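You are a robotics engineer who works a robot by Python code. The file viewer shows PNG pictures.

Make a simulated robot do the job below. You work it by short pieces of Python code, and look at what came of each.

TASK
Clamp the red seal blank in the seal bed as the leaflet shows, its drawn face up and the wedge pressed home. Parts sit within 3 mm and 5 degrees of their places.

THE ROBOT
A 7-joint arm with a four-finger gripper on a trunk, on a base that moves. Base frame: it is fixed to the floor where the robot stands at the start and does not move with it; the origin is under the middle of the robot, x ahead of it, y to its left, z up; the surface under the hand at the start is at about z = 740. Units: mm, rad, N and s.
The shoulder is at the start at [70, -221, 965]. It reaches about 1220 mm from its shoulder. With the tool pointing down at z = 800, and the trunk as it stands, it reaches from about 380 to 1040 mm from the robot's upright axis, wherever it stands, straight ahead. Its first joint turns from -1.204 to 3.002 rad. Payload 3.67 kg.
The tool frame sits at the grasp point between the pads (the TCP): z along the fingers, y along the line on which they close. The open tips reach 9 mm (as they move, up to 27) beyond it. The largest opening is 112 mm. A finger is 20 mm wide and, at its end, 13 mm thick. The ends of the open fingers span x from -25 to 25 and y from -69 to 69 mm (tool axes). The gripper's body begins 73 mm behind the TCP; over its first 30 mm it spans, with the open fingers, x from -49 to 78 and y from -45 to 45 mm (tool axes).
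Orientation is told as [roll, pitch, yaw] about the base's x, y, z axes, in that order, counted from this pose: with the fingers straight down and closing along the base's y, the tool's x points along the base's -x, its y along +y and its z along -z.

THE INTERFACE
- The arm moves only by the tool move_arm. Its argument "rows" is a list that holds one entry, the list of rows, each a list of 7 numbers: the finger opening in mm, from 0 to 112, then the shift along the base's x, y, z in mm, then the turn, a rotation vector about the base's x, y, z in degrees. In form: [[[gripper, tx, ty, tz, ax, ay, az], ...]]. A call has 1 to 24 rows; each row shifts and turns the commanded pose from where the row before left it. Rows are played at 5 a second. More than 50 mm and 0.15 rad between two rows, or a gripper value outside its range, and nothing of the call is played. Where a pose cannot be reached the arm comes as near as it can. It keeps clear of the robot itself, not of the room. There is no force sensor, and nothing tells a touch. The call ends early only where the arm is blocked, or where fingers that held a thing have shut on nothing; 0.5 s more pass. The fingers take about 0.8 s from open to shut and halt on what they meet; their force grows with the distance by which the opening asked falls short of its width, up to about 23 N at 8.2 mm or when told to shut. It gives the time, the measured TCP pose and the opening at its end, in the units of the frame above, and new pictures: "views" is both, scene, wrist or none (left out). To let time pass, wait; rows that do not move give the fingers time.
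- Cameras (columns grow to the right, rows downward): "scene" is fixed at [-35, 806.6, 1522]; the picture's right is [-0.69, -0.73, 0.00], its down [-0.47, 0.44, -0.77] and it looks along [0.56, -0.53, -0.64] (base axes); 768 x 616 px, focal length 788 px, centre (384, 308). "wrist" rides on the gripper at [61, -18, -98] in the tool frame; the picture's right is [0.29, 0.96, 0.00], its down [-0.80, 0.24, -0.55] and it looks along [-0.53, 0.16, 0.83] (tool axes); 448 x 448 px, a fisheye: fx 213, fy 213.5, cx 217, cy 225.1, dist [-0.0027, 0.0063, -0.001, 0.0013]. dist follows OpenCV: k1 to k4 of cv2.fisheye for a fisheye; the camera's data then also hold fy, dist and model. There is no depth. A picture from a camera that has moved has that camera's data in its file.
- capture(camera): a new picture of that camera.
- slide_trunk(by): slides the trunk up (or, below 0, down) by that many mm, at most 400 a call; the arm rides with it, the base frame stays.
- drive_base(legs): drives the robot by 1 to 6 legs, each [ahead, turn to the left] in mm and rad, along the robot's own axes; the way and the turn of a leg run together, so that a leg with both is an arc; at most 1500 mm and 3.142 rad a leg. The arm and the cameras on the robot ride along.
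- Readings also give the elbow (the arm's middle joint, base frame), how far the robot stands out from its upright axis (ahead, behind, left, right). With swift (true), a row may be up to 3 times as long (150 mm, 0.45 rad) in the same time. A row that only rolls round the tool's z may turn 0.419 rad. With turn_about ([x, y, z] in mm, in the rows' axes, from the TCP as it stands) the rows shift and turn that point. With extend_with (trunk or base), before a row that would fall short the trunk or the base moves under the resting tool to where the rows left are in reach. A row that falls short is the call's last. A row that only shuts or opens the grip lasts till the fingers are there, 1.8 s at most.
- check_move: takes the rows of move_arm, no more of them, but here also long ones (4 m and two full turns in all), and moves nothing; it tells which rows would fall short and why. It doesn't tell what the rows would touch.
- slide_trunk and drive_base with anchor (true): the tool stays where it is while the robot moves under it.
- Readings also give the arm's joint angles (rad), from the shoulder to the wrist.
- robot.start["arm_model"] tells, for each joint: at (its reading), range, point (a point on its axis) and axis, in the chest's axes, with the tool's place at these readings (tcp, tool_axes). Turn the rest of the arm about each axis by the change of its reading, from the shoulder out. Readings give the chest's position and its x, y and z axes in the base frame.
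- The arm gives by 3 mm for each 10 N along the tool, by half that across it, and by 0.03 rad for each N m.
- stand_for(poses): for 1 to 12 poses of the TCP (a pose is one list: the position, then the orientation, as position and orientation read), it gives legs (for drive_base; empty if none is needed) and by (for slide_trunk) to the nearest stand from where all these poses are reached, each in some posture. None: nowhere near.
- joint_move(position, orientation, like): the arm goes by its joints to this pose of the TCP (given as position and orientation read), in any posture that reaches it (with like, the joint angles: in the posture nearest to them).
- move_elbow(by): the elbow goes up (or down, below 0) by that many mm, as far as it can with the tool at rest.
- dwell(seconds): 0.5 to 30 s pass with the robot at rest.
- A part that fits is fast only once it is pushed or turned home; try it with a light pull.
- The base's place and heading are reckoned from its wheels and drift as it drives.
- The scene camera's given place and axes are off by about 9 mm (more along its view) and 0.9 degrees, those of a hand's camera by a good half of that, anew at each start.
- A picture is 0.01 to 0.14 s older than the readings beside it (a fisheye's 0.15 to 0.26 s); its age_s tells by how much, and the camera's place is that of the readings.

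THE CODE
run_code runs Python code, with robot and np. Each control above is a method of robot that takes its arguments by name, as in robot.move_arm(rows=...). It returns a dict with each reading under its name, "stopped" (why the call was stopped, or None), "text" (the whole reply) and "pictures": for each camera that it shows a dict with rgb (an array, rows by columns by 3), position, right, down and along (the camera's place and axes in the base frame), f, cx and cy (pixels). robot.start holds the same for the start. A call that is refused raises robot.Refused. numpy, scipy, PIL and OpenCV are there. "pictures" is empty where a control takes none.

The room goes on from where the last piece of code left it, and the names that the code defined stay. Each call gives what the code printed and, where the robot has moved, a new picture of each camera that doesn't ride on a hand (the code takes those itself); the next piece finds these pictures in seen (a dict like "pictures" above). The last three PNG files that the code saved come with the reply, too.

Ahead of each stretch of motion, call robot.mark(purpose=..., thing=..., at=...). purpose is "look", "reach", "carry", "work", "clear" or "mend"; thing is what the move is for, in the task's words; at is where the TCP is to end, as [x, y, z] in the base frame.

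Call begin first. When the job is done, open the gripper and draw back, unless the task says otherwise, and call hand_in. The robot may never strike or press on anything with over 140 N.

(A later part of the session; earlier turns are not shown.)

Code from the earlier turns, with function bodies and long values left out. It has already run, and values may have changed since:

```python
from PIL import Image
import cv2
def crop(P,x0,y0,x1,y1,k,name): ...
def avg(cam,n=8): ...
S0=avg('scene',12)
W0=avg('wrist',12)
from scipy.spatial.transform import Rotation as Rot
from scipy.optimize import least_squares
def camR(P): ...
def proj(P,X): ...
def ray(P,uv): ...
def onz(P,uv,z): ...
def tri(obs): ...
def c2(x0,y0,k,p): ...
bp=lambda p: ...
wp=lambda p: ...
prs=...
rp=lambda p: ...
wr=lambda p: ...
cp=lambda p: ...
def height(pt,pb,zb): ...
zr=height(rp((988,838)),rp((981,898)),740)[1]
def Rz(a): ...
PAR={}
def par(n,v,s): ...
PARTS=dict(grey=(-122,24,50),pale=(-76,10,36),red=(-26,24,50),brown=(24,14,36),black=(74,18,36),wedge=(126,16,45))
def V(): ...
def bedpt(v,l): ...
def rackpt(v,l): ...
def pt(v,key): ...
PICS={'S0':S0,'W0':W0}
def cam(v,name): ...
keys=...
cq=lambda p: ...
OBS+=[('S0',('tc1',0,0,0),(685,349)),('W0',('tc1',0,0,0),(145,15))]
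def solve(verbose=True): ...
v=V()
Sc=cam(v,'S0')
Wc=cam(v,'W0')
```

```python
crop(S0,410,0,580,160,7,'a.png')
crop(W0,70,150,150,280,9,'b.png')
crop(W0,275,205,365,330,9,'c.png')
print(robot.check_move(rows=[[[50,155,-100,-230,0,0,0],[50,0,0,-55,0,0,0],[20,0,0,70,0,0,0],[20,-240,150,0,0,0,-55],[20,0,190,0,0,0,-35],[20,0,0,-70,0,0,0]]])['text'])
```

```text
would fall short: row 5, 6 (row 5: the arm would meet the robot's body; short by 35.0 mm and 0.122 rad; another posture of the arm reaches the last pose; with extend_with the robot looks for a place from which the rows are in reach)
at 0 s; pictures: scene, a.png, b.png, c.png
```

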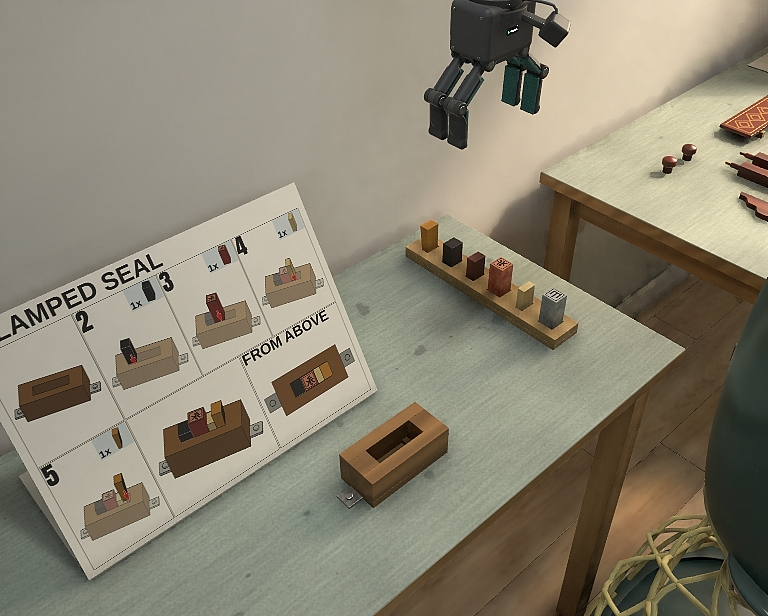

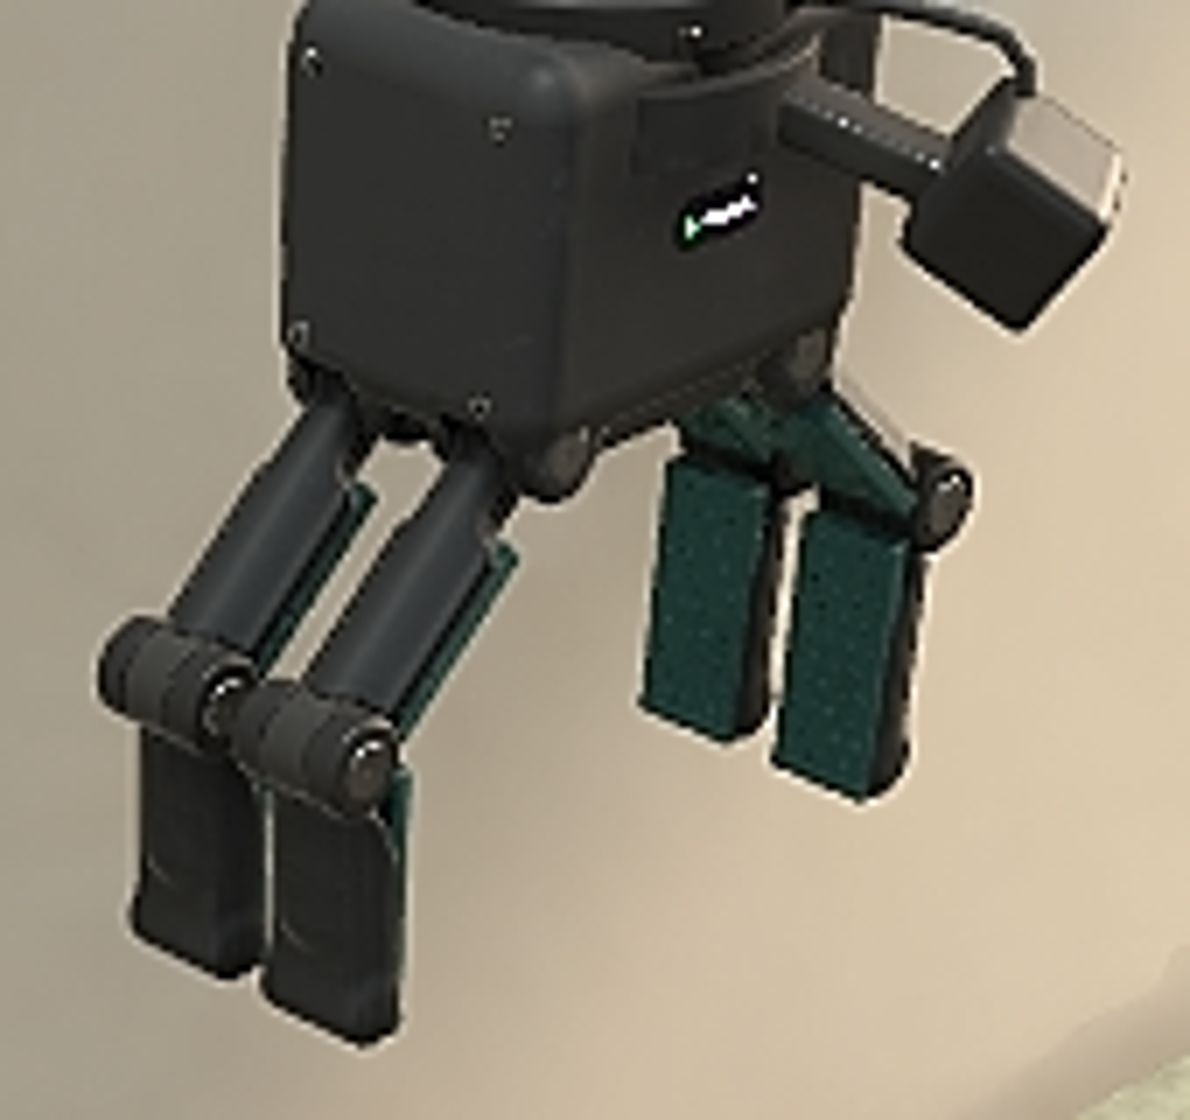

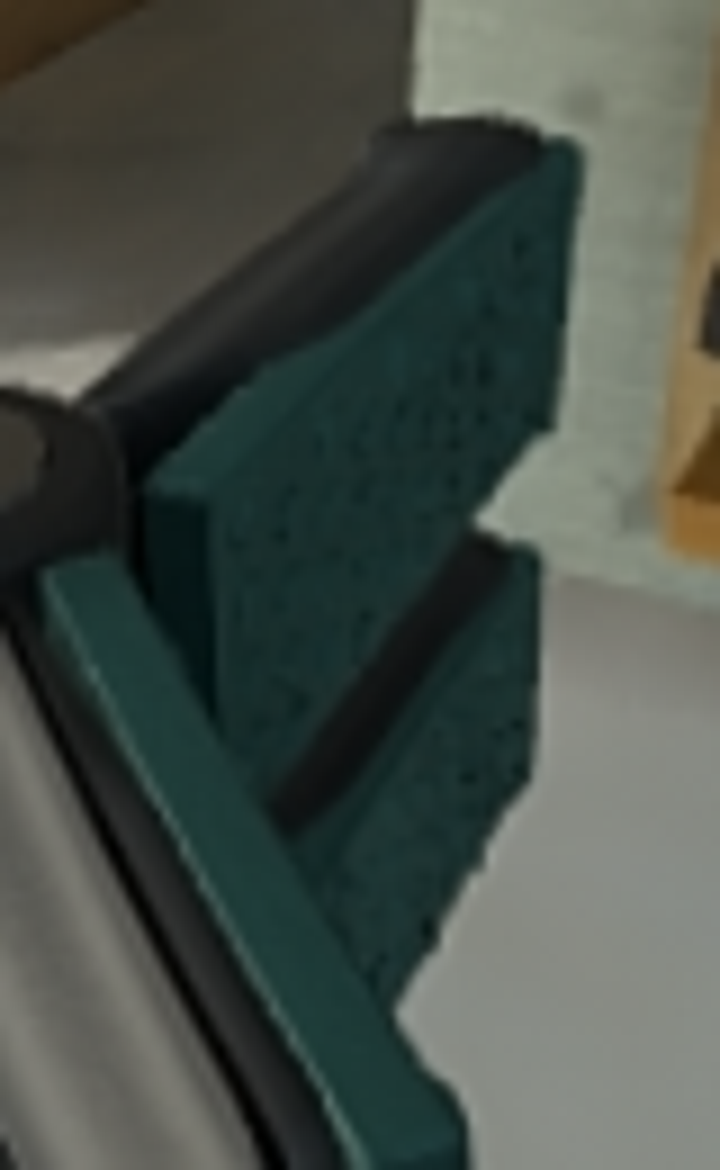

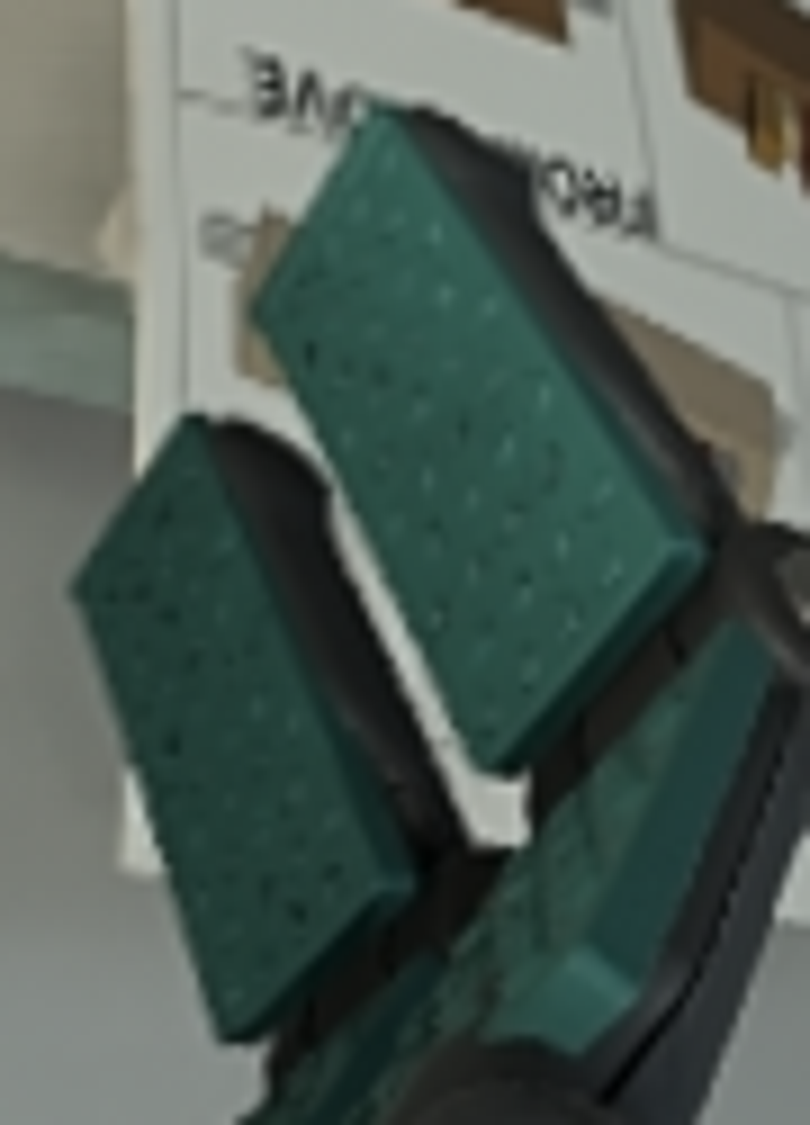

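```python
p0=np.array(robot.start['position'])
def chk(wps,p=None,yaw=0):
    p=p0 if p is None else p;rows=[]
    for w in wps:
        rows.append([40,*(np.array(w[:3])-p),0,0,w[3]-yaw]);p=np.array(w[:3]);yaw=w[3]
    return robot.check_move(rows=[[list(map(float,r)) for r in rows]])['text']
print(chk([(427,400,880,-90),(427,400,810,-90)]))
print(chk([(427,400,880,0),(427,400,810,0)]))
print(chk([(427,430,880,90),(427,430,810,90)]))
print(chk([(640,57,880,179),(640,57,810,179),(640,57,880,179),(427,250,880,120),(427,430,880,90),(427,430,810,90)]))
print(chk([(670,57,880,0),(670,57,810,0),(670,57,880,0),(427,250,880,-60),(427,350,880,-90),(427,350,810,-90)]))
h=np.pi/2
print(robot.stand_for(poses=[[725,57,815,0,0,0],[520,57,810,0,0,0],[427,405,810,0,0,-h],[427,405,880,0,0,-h],[427,340,810,0,0,-h]]))
```

```text
would fall short: row 1, 2 (row 1: the arm would meet the robot's body; short by 26.0 mm and 0.122 rad; another posture of the arm reaches the last pose; with extend_with the robot looks for a place from which the rows are in reach)
every row is in reach
every row is in reach
every row is in reach
would fall short: row 5, 6 (row 5: the arm would meet the robot's body; short by 16.0 mm and 0.087 rad; another posture of the arm reaches the last pose; with extend_with the robot looks for a place from which the rows are in reach)
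{'stopped': None, 'text': 'legs: []\nby: 0.0', 'legs': [], 'by': 0.0, 'pictures': {}}
at 0 s; pictures: scene
```

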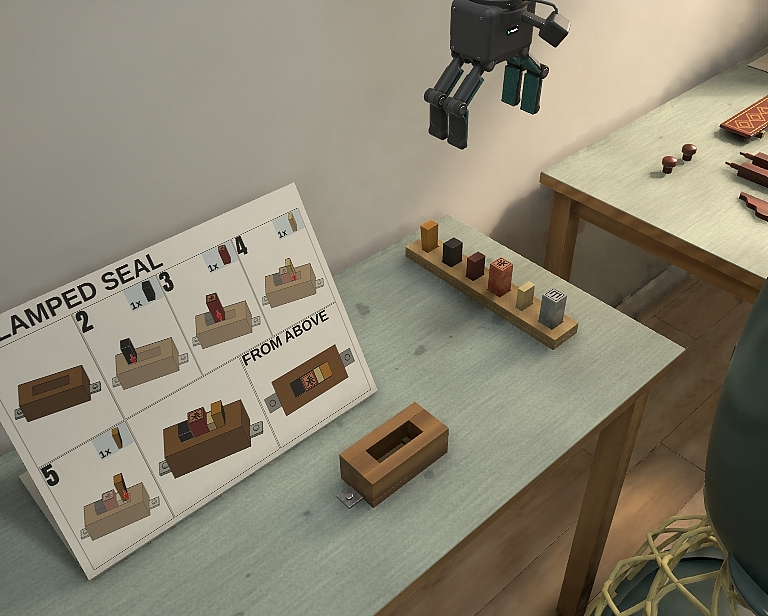

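```python
AM=robot.start['arm_model'];q0=np.array(AM['at']);lo,hi=np.array(AM['range']).T
def fk(q,chest=np.array([.5,.7,966.5]),CA=np.eye(3)):
    R=np.eye(3);t=np.zeros(3);pts=[]
    for i in range(7):
        p=np.array(AM['point'][i]);a=np.array(AM['axis'][i]);a=a/np.linalg.norm(a);pts.append(CA@(R@p+t)+chest)
        Ri=Rot.from_rotvec(a*(q[i]-q0[i])).as_matrix();t=t+R@(p-Ri@p);R=R@Ri
    return CA@(R@np.array(AM['tcp'])+t)+chest,CA@R@np.array(AM['tool_axes']).T,pts
T0=np.diag([-1.,1,-1])
def ik(p,yaw,qs,chest=np.array([.5,.7,966.5])):
    Rt=Rz(yaw)@T0
    def r(q):
        a,R,_=fk(q,chest);return np.r_[a-p,300*Rot.from_matrix(R@Rt.T).as_rotvec(),.5*(q-qs)]
    s=least_squares(r,np.clip(qs,lo+1e-3,hi-1e-3),bounds=(lo,hi));return s.x,np.abs(s.fun[:6]).max(),fk(s.x,chest)[2][3]
for p,y in [((427,400,810),-90),((427,400,810),0),((427,430,810),90),((670,57,810),0),((670,57,810),179)]: print(p,y,ik(np.array(p),y,q0))
for uv in [(447,214),(335,276),(10,452)]: print(onz(Sc,uv,740))
print(onz(Wc,(135,214),740),onz(Wc,(280,250),740))
print('cam body',[onz(Sc,c2(410,0,7,p),z) for p,z in [((1020,332),1190),((1120,165),1215)]])
for yy in (-60,-75,-85): print(yy,chk([(427,400,880,yy),(427,400,810,yy)]))
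print(chk([(427,400,880,0),(427,400,860,-90),(427,400,810,-90)]))
for dx,dy in [(100,0),(0,-100),(60,-80)]: print(dx,dy,chk([(670+dx,57+dy,880,0),(427+dx,400+dy,880,-90),(427+dx,400+dy,810,-90)]))
```

```text
(427, 400, 810) -90 (array([ 2.48, -0.4 ,  1.08,  1.7 , -0.53, -0.85,  3.  ]), np.float64(4.99811985379883), array([ 371.17,   12.31, 1322.98]))
(427, 400, 810) 0 (array([ 2.45, -0.4 ,  1.11,  1.69, -0.6 , -0.88,  1.51]), np.float64(0.0018219599296003253), array([ 381.46,   12.69, 1313.77]))
(427, 430, 810) 90 (array([ 2.32, -0.4 ,  1.18,  1.61, -0.77, -0.99,  0.05]), np.float64(0.0013433729353096169), array([ 420.88,   13.78, 1273.09]))
(670, 57, 810) 0 (array([ 2.53, -0.11,  0.48,  1.84, -0.29, -0.72,  0.67]), np.float64(0.0003697151730648329), array([ 394.44, -148.4 , 1368.5 ]))
(670, 57, 810) 179 (array([ 2.22,  0.26,  0.91,  1.84, -1.  , -1.04, -1.92]), np.float64(0.002254783447910325), array([ 489.45, -327.51, 1257.71]))
[774.5 -54.6 740. ]
[770.96 204.86 740.  ]
[769.87 737.06 740.  ]
[776.76   7.01 740.  ] [780.09 424.79 740.  ]
cam body [array([ 456.4 ,  131.59, 1190.  ]), array([ 449.05,  122.56, 1215.  ])]
-60 every row is in reach
-75 would fall short: row 2 (row 2: the arm would meet the robot's body; short by 4.0 mm and 0.0 rad; the last pose is in reach with the trunk moved by 50.0 mm; with extend_with the robot looks for a place from which the rows are in reach)
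-85 would fall short: row 1, 2 (row 1: the arm would meet the robot's body; short by 18.0 mm and 0.087 rad; another posture of the arm reaches the last pose; with extend_with the robot looks for a place from which the rows are in reach)
would fall short: row 2, 3 (row 2: the arm would meet the robot's body; short by 3.0 mm and 0.192 rad; another posture of the arm reaches the last pose; with extend_with the robot looks for a place from which the rows are in reach)
100 0 would fall short: row 3 (row 3: the arm would meet the robot's body; short by 42.0 mm and 0.0 rad; another posture of the arm reaches the last pose; with extend_with the robot looks for a place from which the rows are in reach)
0 -100 would fall short: row 3 (row 3: the arm would meet the robot's body; short by 36.0 mm and 0.0 rad; another posture of the arm reaches the last pose; with extend_with the robot looks for a place from which the rows are in reach)
60 -80 every row is in reach
at 0 s; pictures: scene
```

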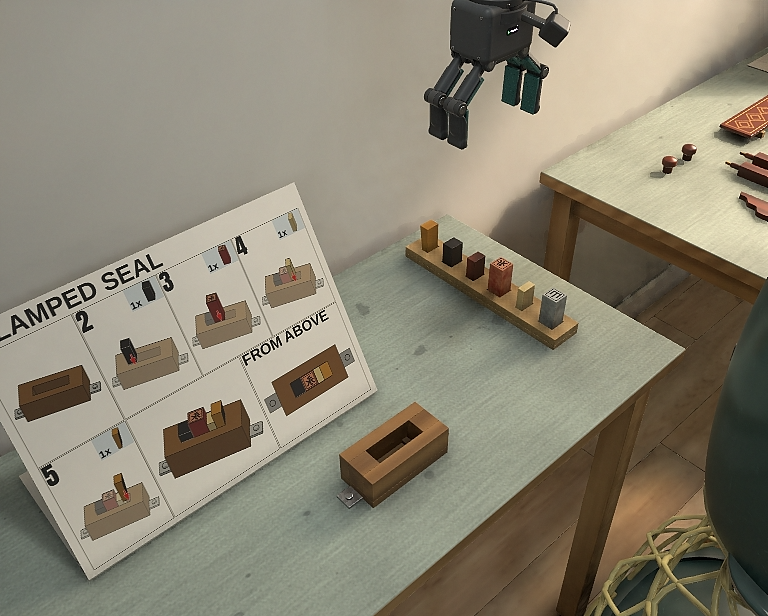

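```python
for dz in (-300,-250,-200,-150,-100,200):
    ch=np.array([.5,.7,966.5+dz])
    print(dz,ik(np.array((427,402,810)),-90,q0,ch)[:2],ik(np.array((427,402,880)),-90,q0,ch)[:2],ik(np.array((525,57,880)),0,q0,ch)[:2])
    print('   ',chk([(x,y,z-dz,a) for x,y,z,a in [(670,57,880,0),(670,57,810,0),(670,57,880,0),(427,250,880,-70),(427,402,880,-93),(427,402,805,-93),(427,402,880,-90),(427,250,880,-70),(525,57,880,0),(525,57,810,0),(525,57,880,0),(427,250,880,-70),(427,350,880,-93),(427,350,805,-93),(427,350,880,-90),(725,57,880,0),(725,57,810,0),(725,57,880,0),(427,250,880,-70),(427,350,880,-93),(427,350,805,-93)]]))
```

```text
-300 (array([ 2.97, -0.39,  0.97,  1.42,  0.07, -1.3 ,  2.57]), np.float64(0.00148382894796235)) (array([ 2.97, -0.37,  0.97,  1.31,  0.06, -1.43,  2.58]), np.float64(0.0014955477572504996)) (array([ 2.97,  0.16,  0.76,  1.78, -0.24, -1.35,  0.8 ]), np.float64(0.0001777473784159156))
    would fall short: row 6 (row 6: the arm would meet the robot's body; short by 12.0 mm and 0.0 rad; another posture of the arm reaches the last pose; with extend_with the robot looks for a place from which the rows are in reach)
-250 (array([ 2.94, -0.4 ,  0.98,  1.5 ,  0.05, -1.2 ,  2.58]), np.float64(0.0019405768471756346)) (array([ 2.97, -0.38,  0.97,  1.39,  0.07, -1.34,  2.57]), np.float64(0.001488410757844326)) (array([ 2.97,  0.13,  0.72,  1.86, -0.22, -1.24,  0.78]), np.float64(0.00016854773373609078))
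    would fall short: row 6 (row 6: the arm would meet the robot's body; short by 51.0 mm and 0.0 rad; another posture of the arm reaches the last pose; with extend_with the robot looks for a place from which the rows are in reach)
-200 (array([ 2.88, -0.4 ,  1.01,  1.55, -0.02, -1.11,  2.64]), np.float64(0.0021642381082642714)) (array([ 2.96, -0.4 ,  0.96,  1.47,  0.08, -1.24,  2.56]), np.float64(0.0018777759129875449)) (array([ 2.97,  0.08,  0.67,  1.93, -0.19, -1.13,  0.74]), np.float64(0.00016040821252781952))
    would fall short: row 5, 6, 7 (row 5: the arm would meet the robot's body; short by 7.0 mm and 0.017 rad; another posture of the arm reaches the last pose; with extend_with the robot looks for a place from which the rows are in reach)
-150 (array([ 2.79, -0.4 ,  1.04,  1.6 , -0.13, -1.03,  2.72]), np.float64(0.00247712844105763)) (array([ 2.9 , -0.4 ,  1.  ,  1.53,  0.01, -1.15,  2.61]), np.float64(0.002063362761703047)) (array([ 2.95,  0.04,  0.64,  2.  , -0.17, -1.02,  0.72]), np.float64(0.00018585396807666924))
    would fall short: row 5, 6, 7 (row 5: the arm would meet the robot's body; short by 16.0 mm and 0.035 rad; another posture of the arm reaches the last pose; with extend_with the robot looks for a place from which the rows are in reach)
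-100 (array([ 2.69, -0.4 ,  1.07,  1.64, -0.26, -0.96,  2.83]), np.float64(0.0028422252794939595)) (array([ 2.83, -0.4 ,  1.03,  1.58, -0.08, -1.06,  2.69]), np.float64(0.0023425783347761353)) (array([ 2.91,  0.01,  0.63,  2.05, -0.18, -0.91,  0.73]), np.float64(0.00027707388850014674))
    would fall short: row 5, 6, 7, 14, 21 (row 5: the arm would meet the robot's body; short by 27.0 mm and 0.07 rad; another posture of the arm reaches the last pose; with extend_with the robot looks for a place from which the rows are in reach)
200 (array([ 2.04, -0.4 ,  0.95,  1.65, -0.82, -0.74,  3.  ]), np.float64(45.955825495552716)) (array([ 2.21, -0.4 ,  1.  ,  1.7 , -0.7 , -0.75,  3.  ]), np.float64(32.479634760827786)) (array([ 2.51, -0.28,  0.47,  2.16, -0.21, -0.31,  0.74]), np.float64(0.0009270227861630532))
    would fall short: row 5, 6, 7, 8, 13, 14, 15, 16, 20, 21 (row 5: the arm would meet the robot's body; short by 132.0 mm and 0.349 rad; another posture of the arm reaches the last pose; with extend_with the robot looks for a place from which the rows are in reach)
at 0 s; pictures: scene
```

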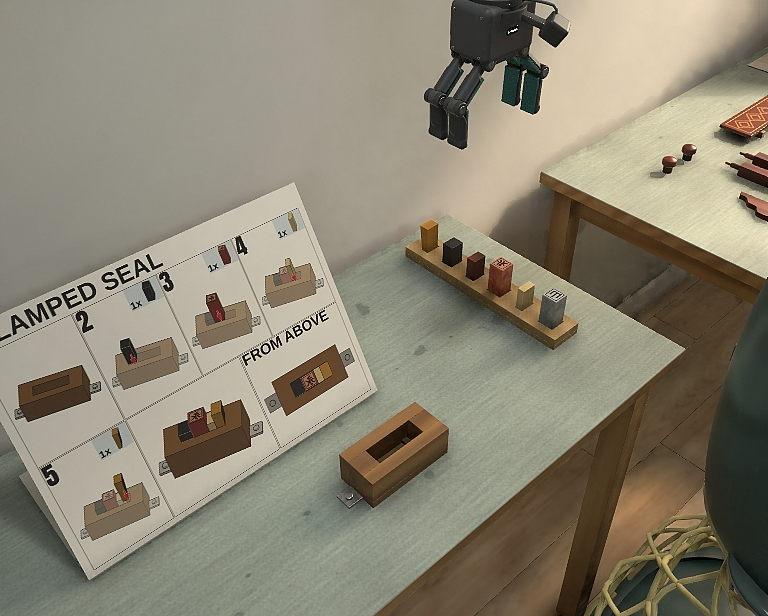

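```python
route=[(670,57,880,0),(670,57,810,0),(670,57,880,0),(427,250,880,-70),(427,402,880,-96),(427,402,805,-96),(427,402,880,-90),(427,250,880,-70),(525,57,880,0),(525,57,810,0),(525,57,880,0),(427,250,880,-70),(427,350,880,-96),(427,350,805,-96),(427,350,880,-90),(725,57,880,0),(725,57,810,0),(725,57,880,0),(427,250,880,-70),(427,350,880,-96),(427,350,805,-96)]
for th in (10,15,20,25,30):
    print(th,chk([(*(Rz(-th)@np.array([x,y,z])),a-th) for x,y,z,a in route]))
S0b=S0['rgb'].copy()
im=cv2.resize(S0b[330:616,520:768],None,fx=4,fy=4,interpolation=cv2.INTER_CUBIC)
for z,c in ((150,(255,0,0)),(300,(0,0,255))):
  for a in np.radians(np.arange(-90,150,3)):
    u=proj(Sc,[290*np.cos(a),290*np.sin(a),z])[0];cv2.circle(im,(int((u[0]+.5-520)*4),int((u[1]+.5-330)*4)),2,c,-1)
Image.fromarray(im).save('a.png')
crop(W0,130,0,320,80,6,'b.png')
for uv in [(604,428),(630,410),(645,397)]: print([onz(Sc,uv,z) for z in (700,650,600)])
for uv in [(559,612),(586,614)]: print([onz(Sc,uv,z) for z in (150,100,50,0)])
print(onz(Sc,(380,611),740))
```

```text
10 would fall short: row 5, 6, 7, 14, 15, 21 (row 5: the arm would meet the robot's body; short by 28.0 mm and 0.087 rad; another posture of the arm reaches the last pose; with extend_with the robot looks for a place from which the rows are in reach)
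15 would fall short: row 5, 6, 7, 14, 21 (row 5: the arm would meet the robot's body; short by 9.0 mm and 0.035 rad; another posture of the arm reaches the last pose; with extend_with the robot looks for a place from which the rows are in reach)
20 would fall short: row 6 (row 6: the arm would meet the robot's body; short by 58.0 mm and 0.0 rad; another posture of the arm reaches the last pose; with extend_with the robot looks for a place from which the rows are in reach)
25 would fall short: row 6 (row 6: the arm would meet the robot's body; short by 17.0 mm and 0.0 rad; another posture of the arm reaches the last pose; with extend_with the robot looks for a place from which the rows are in reach)
30 every row is in reach
[array([303.99, 116.56, 700.  ]), array([324.33,  74.57, 650.  ]), array([344.68,  32.58, 600.  ])]
[array([299.4 ,  62.98, 700.  ]), array([319.47,  17.74, 650.  ]), array([339.53, -27.51, 600.  ])]
[array([299.54,  26.67, 700.  ]), array([319.62, -20.78, 650.  ]), array([339.69, -68.24, 600.  ])]
[array([316.53,  81.44, 150.  ]), array([329.18,  55.01, 100.  ]), array([341.82,  28.57,  50.  ]), array([354.47,   2.14,   0.  ])]
[array([280.78,  47.85, 150.  ]), array([292.12,  20.19, 100.  ]), array([303.47,  -7.47,  50.  ]), array([314.81, -35.13,   0.  ])]
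[294.52 531.95 740.  ]
at 0 s; pictures: scene, a.png, b.png
```

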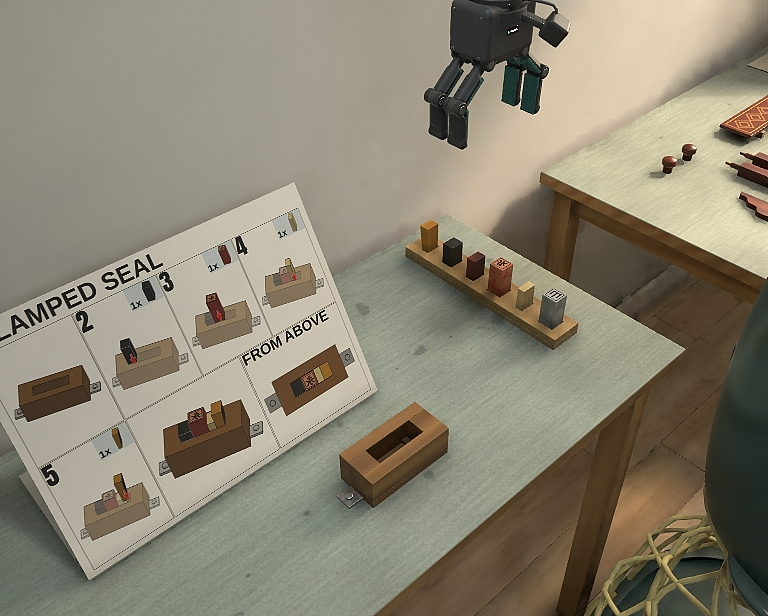

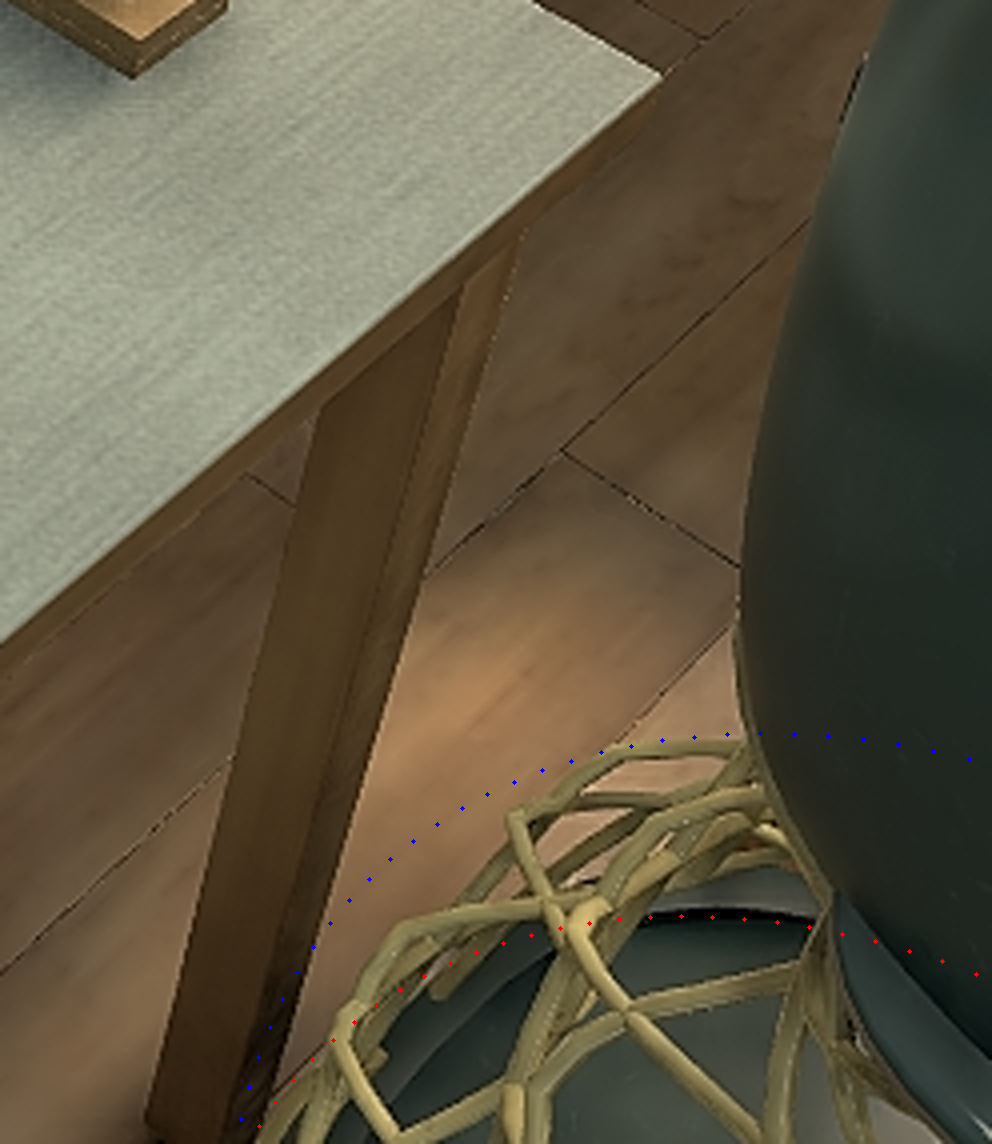

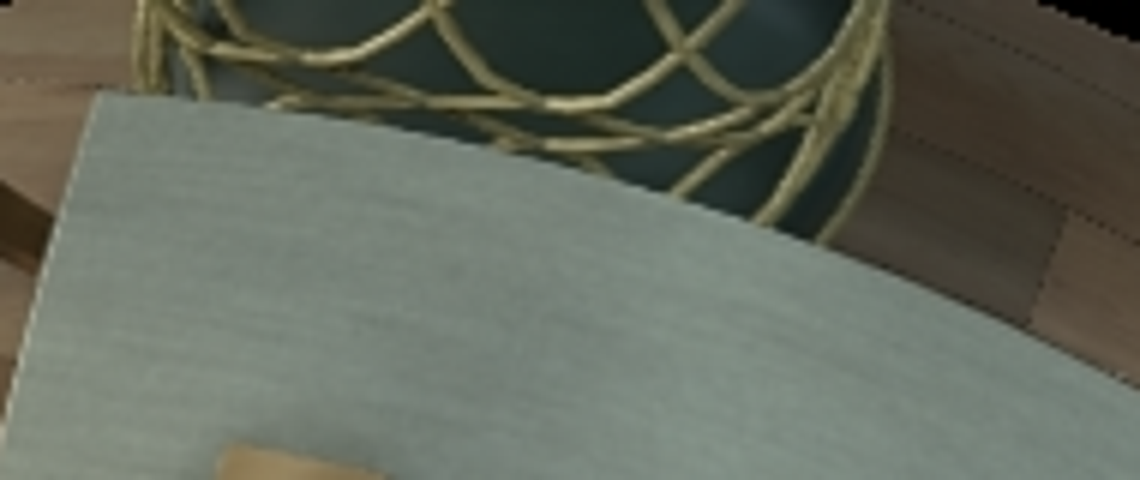

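```python
t=chk([(*(Rz(-36)@np.array([x,y,z])),a-36) for x,y,z,a in route]);print(t)
if t.startswith('every'):
    robot.mark(purpose='reach',thing='black spacer and seal bed (face the work)',at=[float(x) for x in Rz(36)@p0])
    r=robot.drive_base(legs=[[0,0.63]]);print(r['text'])
    R1=r;W1=avg('wrist',8);S1=avg('scene',8)
    print({k:v for k,v in W1.items() if k!='rgb'});print({k:v for k,v in S1.items() if k!='rgb'})
    crop(W1,0,0,448,448,2,'w.png')
```

```text
every row is in reach
clock: 2.4
position: [321.6, 432.1, 1096.7]
orientation: [-0.001, 0.0, 0.638]
width: 111.9
joint angles: [2.96, -0.059, 0.754, 1.794, -0.087, -1.175, 0.785]
elbow: [251.9, -19.0, 1469.3]
trunk travel left (down, up): [-413.0, 427.0]
robot x, y, heading: [0.7, 1.9, 0.639]
stands out: [580.0, 280.0, 300.0, 300.0]
chest position: [0.5, 0.9, 966.5]
chest axes: [[0.8031, 0.5958, -0.0001], [-0.5958, 0.8031, -0.0001], [0.0001, 0.0001, 1.0]]
{'position': array([ 282.6,  382.3, 1195. ]), 'right': array([-0.8,  0.6, -0. ]), 'down': array([0.5 , 0.67, 0.55]), 'along': array([ 0.33,  0.44, -0.83]), 'f': 213.0, 'cx': 217.0, 'cy': 225.1, 'fy': 213.5, 'dist': array([-0.  ,  0.01, -0.  ,  0.  ]), 'model': 'fisheye', 'age_s': 0.194}
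{'position': array([ -35. ,  806.6, 1522. ]), 'right': array([-0.69, -0.73,  0.  ]), 'down': array([-0.47,  0.44, -0.77]), 'along': array([ 0.56, -0.53, -0.64]), 'f': 788.1, 'cx': 384.0, 'cy': 308.0, 'age_s': 0.045}
at 2 s; pictures: scene, w.png
```

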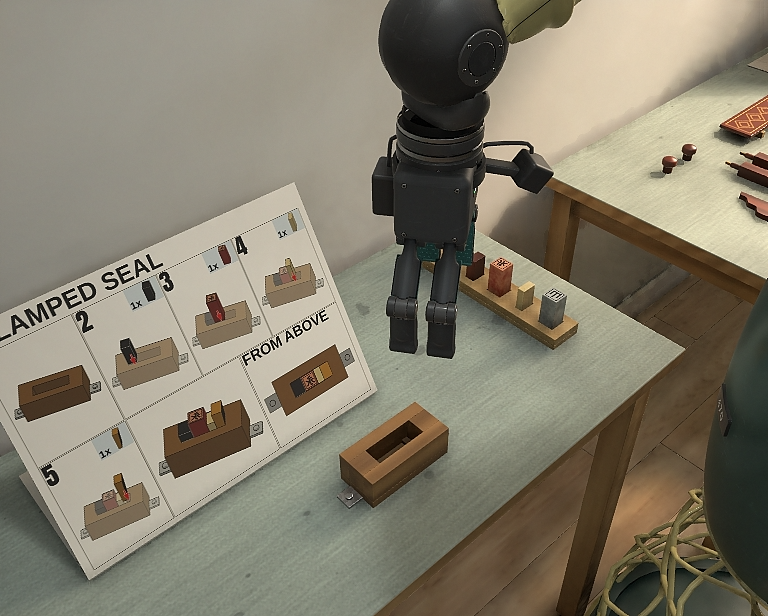

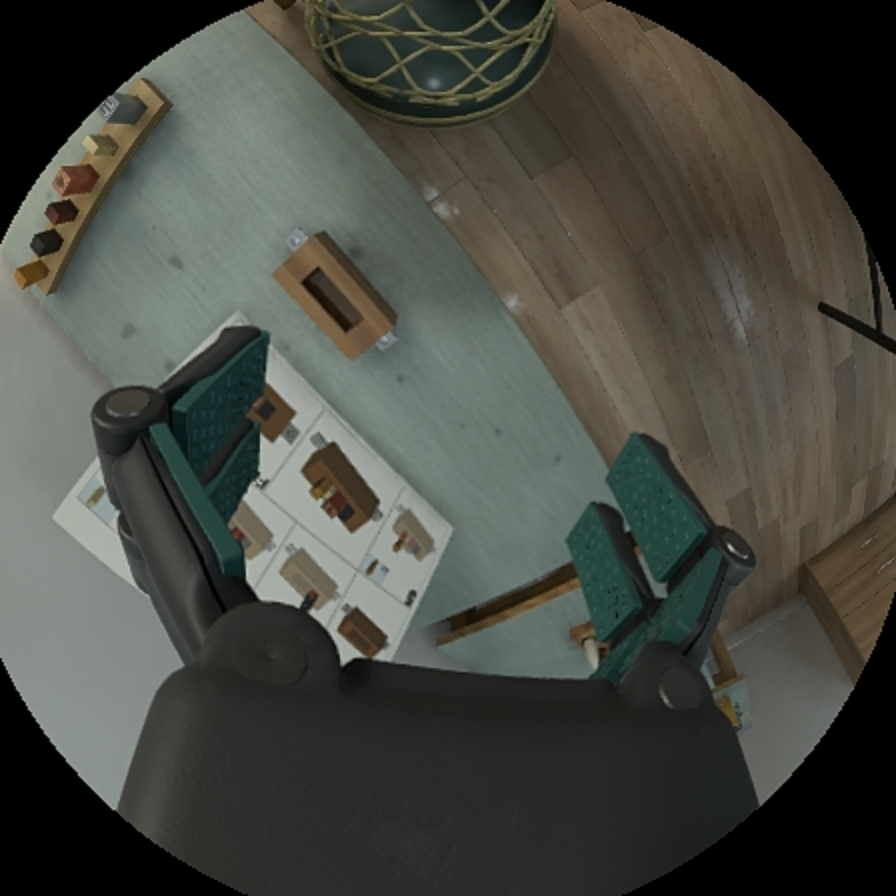

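```python
from scipy.interpolate import PchipInterpolator
def oriR(o): return Rot.from_euler('xyz',o).as_matrix()
CMD=dict(p=np.array(R1['position'],float),R=oriR(R1['orientation']),g=112.)
LOG=[]
def play(ps,Rs,gs):
    rows=[];p=CMD['p'];R=CMD['R']
    for a,B,g in zip(ps,Rs,gs):
        rows.append([float(x) for x in (g,*(a-p),*np.degrees(Rot.from_matrix(B@R.T).as_rotvec()))]);p=np.array(a,float);R=B
    r=robot.move_arm(rows=[rows])
    CMD.update(p=p,R=R,g=gs[-1]);LOG.append((dict(CMD),r))
    print('cmd',p,np.degrees(Rot.from_matrix(R).as_euler('xyz')),'| read',r['position'],np.degrees(r['orientation']),'w',r['width'],'q',r['joint angles'],'chest',r['chest position'],'stopped',r['stopped'])
    return r
def go(wps,g=None,step=38,astep=7.5,nmin=2,tilt=(0,0),hold=0):
    # wps: (x,y,z,yaw); a smooth path through them with soft start and end
    e=np.degrees(Rot.from_matrix(CMD['R']).as_euler('xyz'))
    K=np.array([[*CMD['p'],e[2]]]+[list(w) for w in wps],float)
    d=np.maximum(np.linalg.norm(np.diff(K[:,:3],axis=0),axis=1)/step,np.abs(np.diff(K[:,3]))/astep)+1e-6
    s=np.r_[0,np.cumsum(d)];f=PchipInterpolator(s,K)
    n=min(24-hold,max(nmin,int(np.ceil(s[-1]+1.2))))
    w=np.ones(n)
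    if n>=3: w[0]=w[-1]=.45
    if n>=6: w[1]=w[-2]=.85
    u=np.cumsum(w)/w.sum();Q=f(u*s[-1]);g=CMD['g'] if g is None else g
    Rs=[oriR(np.radians([e[0]+(tilt[0]-e[0])*a,e[1]+(tilt[1]-e[1])*a,q[3]])) for a,q in zip(u,Q)]
    return play(list(Q[:,:3])+[Q[-1,:3]]*hold,Rs+[Rs[-1]]*hold,[g]*(n+hold))
def grip(g,n=1): return play([CMD['p']]*n,[CMD['R']]*n,[g]*n)
READ={'W0':robot.start,'W1':R1};PICS['W1']=W1;SC={'W0':S0,'W1':S1};CM={}
def snap(name,n=8):
    PICS_new=avg('wrist',n);SC[name]=avg('scene',n);READ[name]=LOG[-1][1];CM[name]=dict(CMD);ALL[name]=PICS_new
    crop(PICS_new,0,0,448,448,2.4,'w.png');return PICS_new
ALL=dict(PICS)
robot.mark(purpose='reach',thing='black spacer',at=[670,57,811])
r=go([(470,225,1000,12),(590,95,920,0)],g=44,hold=1)
W2=snap('W2')
for i in range(3): print(robot.capture(camera='wrist')['pictures']['wrist']['position'])
```

```text
cmd [590.  95. 920.] [ 0.  0. -0.] | read [588.8, 94.3, 920.9] [-0.17  0.06  0.17] w 44.2 q [2.958, 0.579, 0.229, 2.255, -0.754, -0.976, 1.272] chest [0.7, 0.5, 966.5] stopped None
[ 528.    77.7 1019.3]
[ 528.    77.7 1019.3]
[ 528.    77.7 1019.3]
at 6 s; pictures: scene, w.png
```

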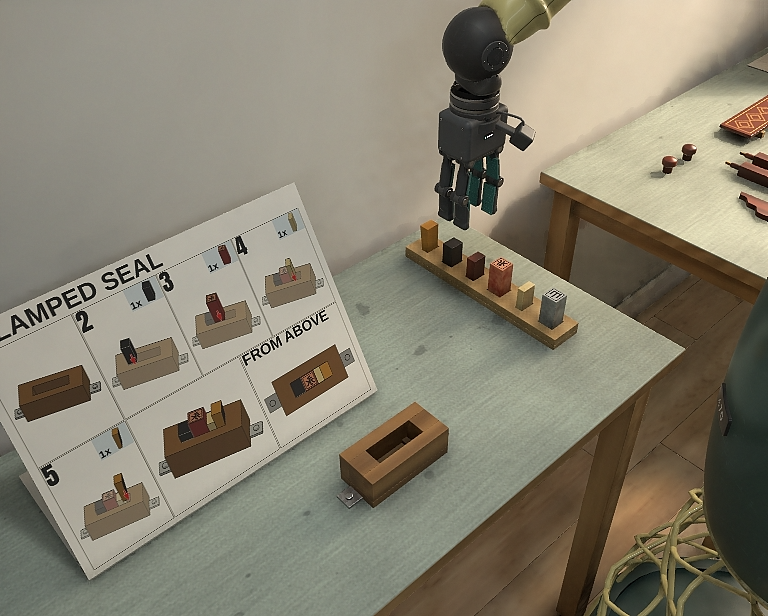

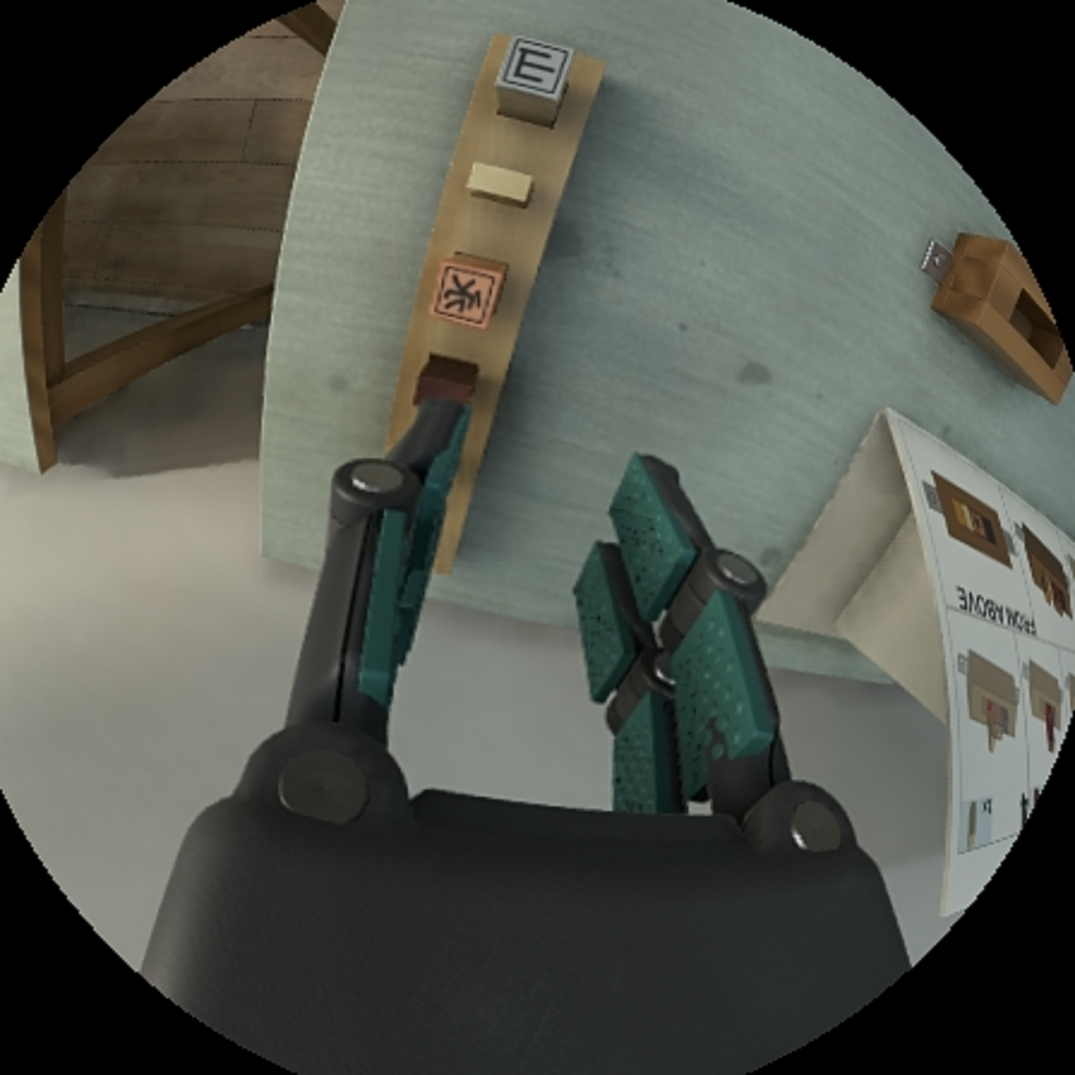

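```python
from scipy.ndimage import map_coordinates
PICS['W2']=W2
def plane(C,o,ex,ey,w,h,k):
    a,b=np.meshgrid((np.arange(int(w*k))+.5)/k-w/2,(np.arange(int(h*k))+.5)/k-h/2)
    X=np.array(o)+a.reshape(-1,1)*np.array(ex)+b.reshape(-1,1)*np.array(ey)
    uv=proj(C,X).astype(np.float32)
    return cv2.remap(C['rgb'],uv[:,0].reshape(a.shape),uv[:,1].reshape(a.shape),cv2.INTER_CUBIC)
v=V()
# rack seen with +y up, +x right  (= how it looks in the bed after a -90 turn, far side up)
A=plane(cam(v,'W2'),pt(v,('red',0,0,1)),[1,0,0],[0,-1,0],40,40,12)
src=np.float32([c2(230,300,8,p) for p in [(331,657),(839,352),(948,612),(452,931)]])
dst=np.float32([[0,0],[125,0],[125,59.6],[0,59.6]])*12
H=cv2.getPerspectiveTransform(src,dst)
B=cv2.warpPerspective(S0['rgb'],H,(1500,715),flags=cv2.INTER_CUBIC)
Image.fromarray(B).save('b.png')
Bc=B[117:597,470:950]
Image.fromarray(np.hstack([A,Bc,cv2.GaussianBlur(Bc,(0,0),7)])).save('a.png')
g=lambda x:cv2.GaussianBlur(x[...,0].astype(np.float32),(0,0),6)
m=cv2.matchTemplate(g(A),np.pad(np.ones((280,280),np.float32),10),cv2.TM_CCOEFF_NORMED)
red=(A[...,0].astype(int)-A[...,1]>50);ys,xs=np.nonzero(red);cy,cx=int(np.median(ys)),int(np.median(xs));print(cy,cx)
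Tm=g(A)[cy-105:cy+105,cx-105:cx+105]
for k in range(4): print(k,cv2.matchTemplate(g(Bc)[100:380,100:380],np.ascontiguousarray(np.rot90(Tm,k)),cv2.TM_CCOEFF_NORMED).max())
crop(W2,150,155,330,305,7,'c.png')
```

```text
numpy/_core/fromnumeric.py:3860: RuntimeWarning: Mean of empty slice.
  return _methods._mean(a, axis=axis, dtype=dtype,
numpy/_core/_methods.py:144: RuntimeWarning: invalid value encountered in scalar divide
  ret = ret.dtype.type(ret / rcount)
Traceback (most recent call last):
  File "code13", line 21, in <module>
    red=(A[...,0].astype(int)-A[...,1]>50);ys,xs=np.nonzero(red);cy,cx=int(np.median(ys)),int(np.median(xs));print(cy,cx)
                                                                       ~~~^^^^^^^^^^^^^^^
ValueError: cannot convert float NaN to integer
at 6 s; pictures: b.png, a.png
```

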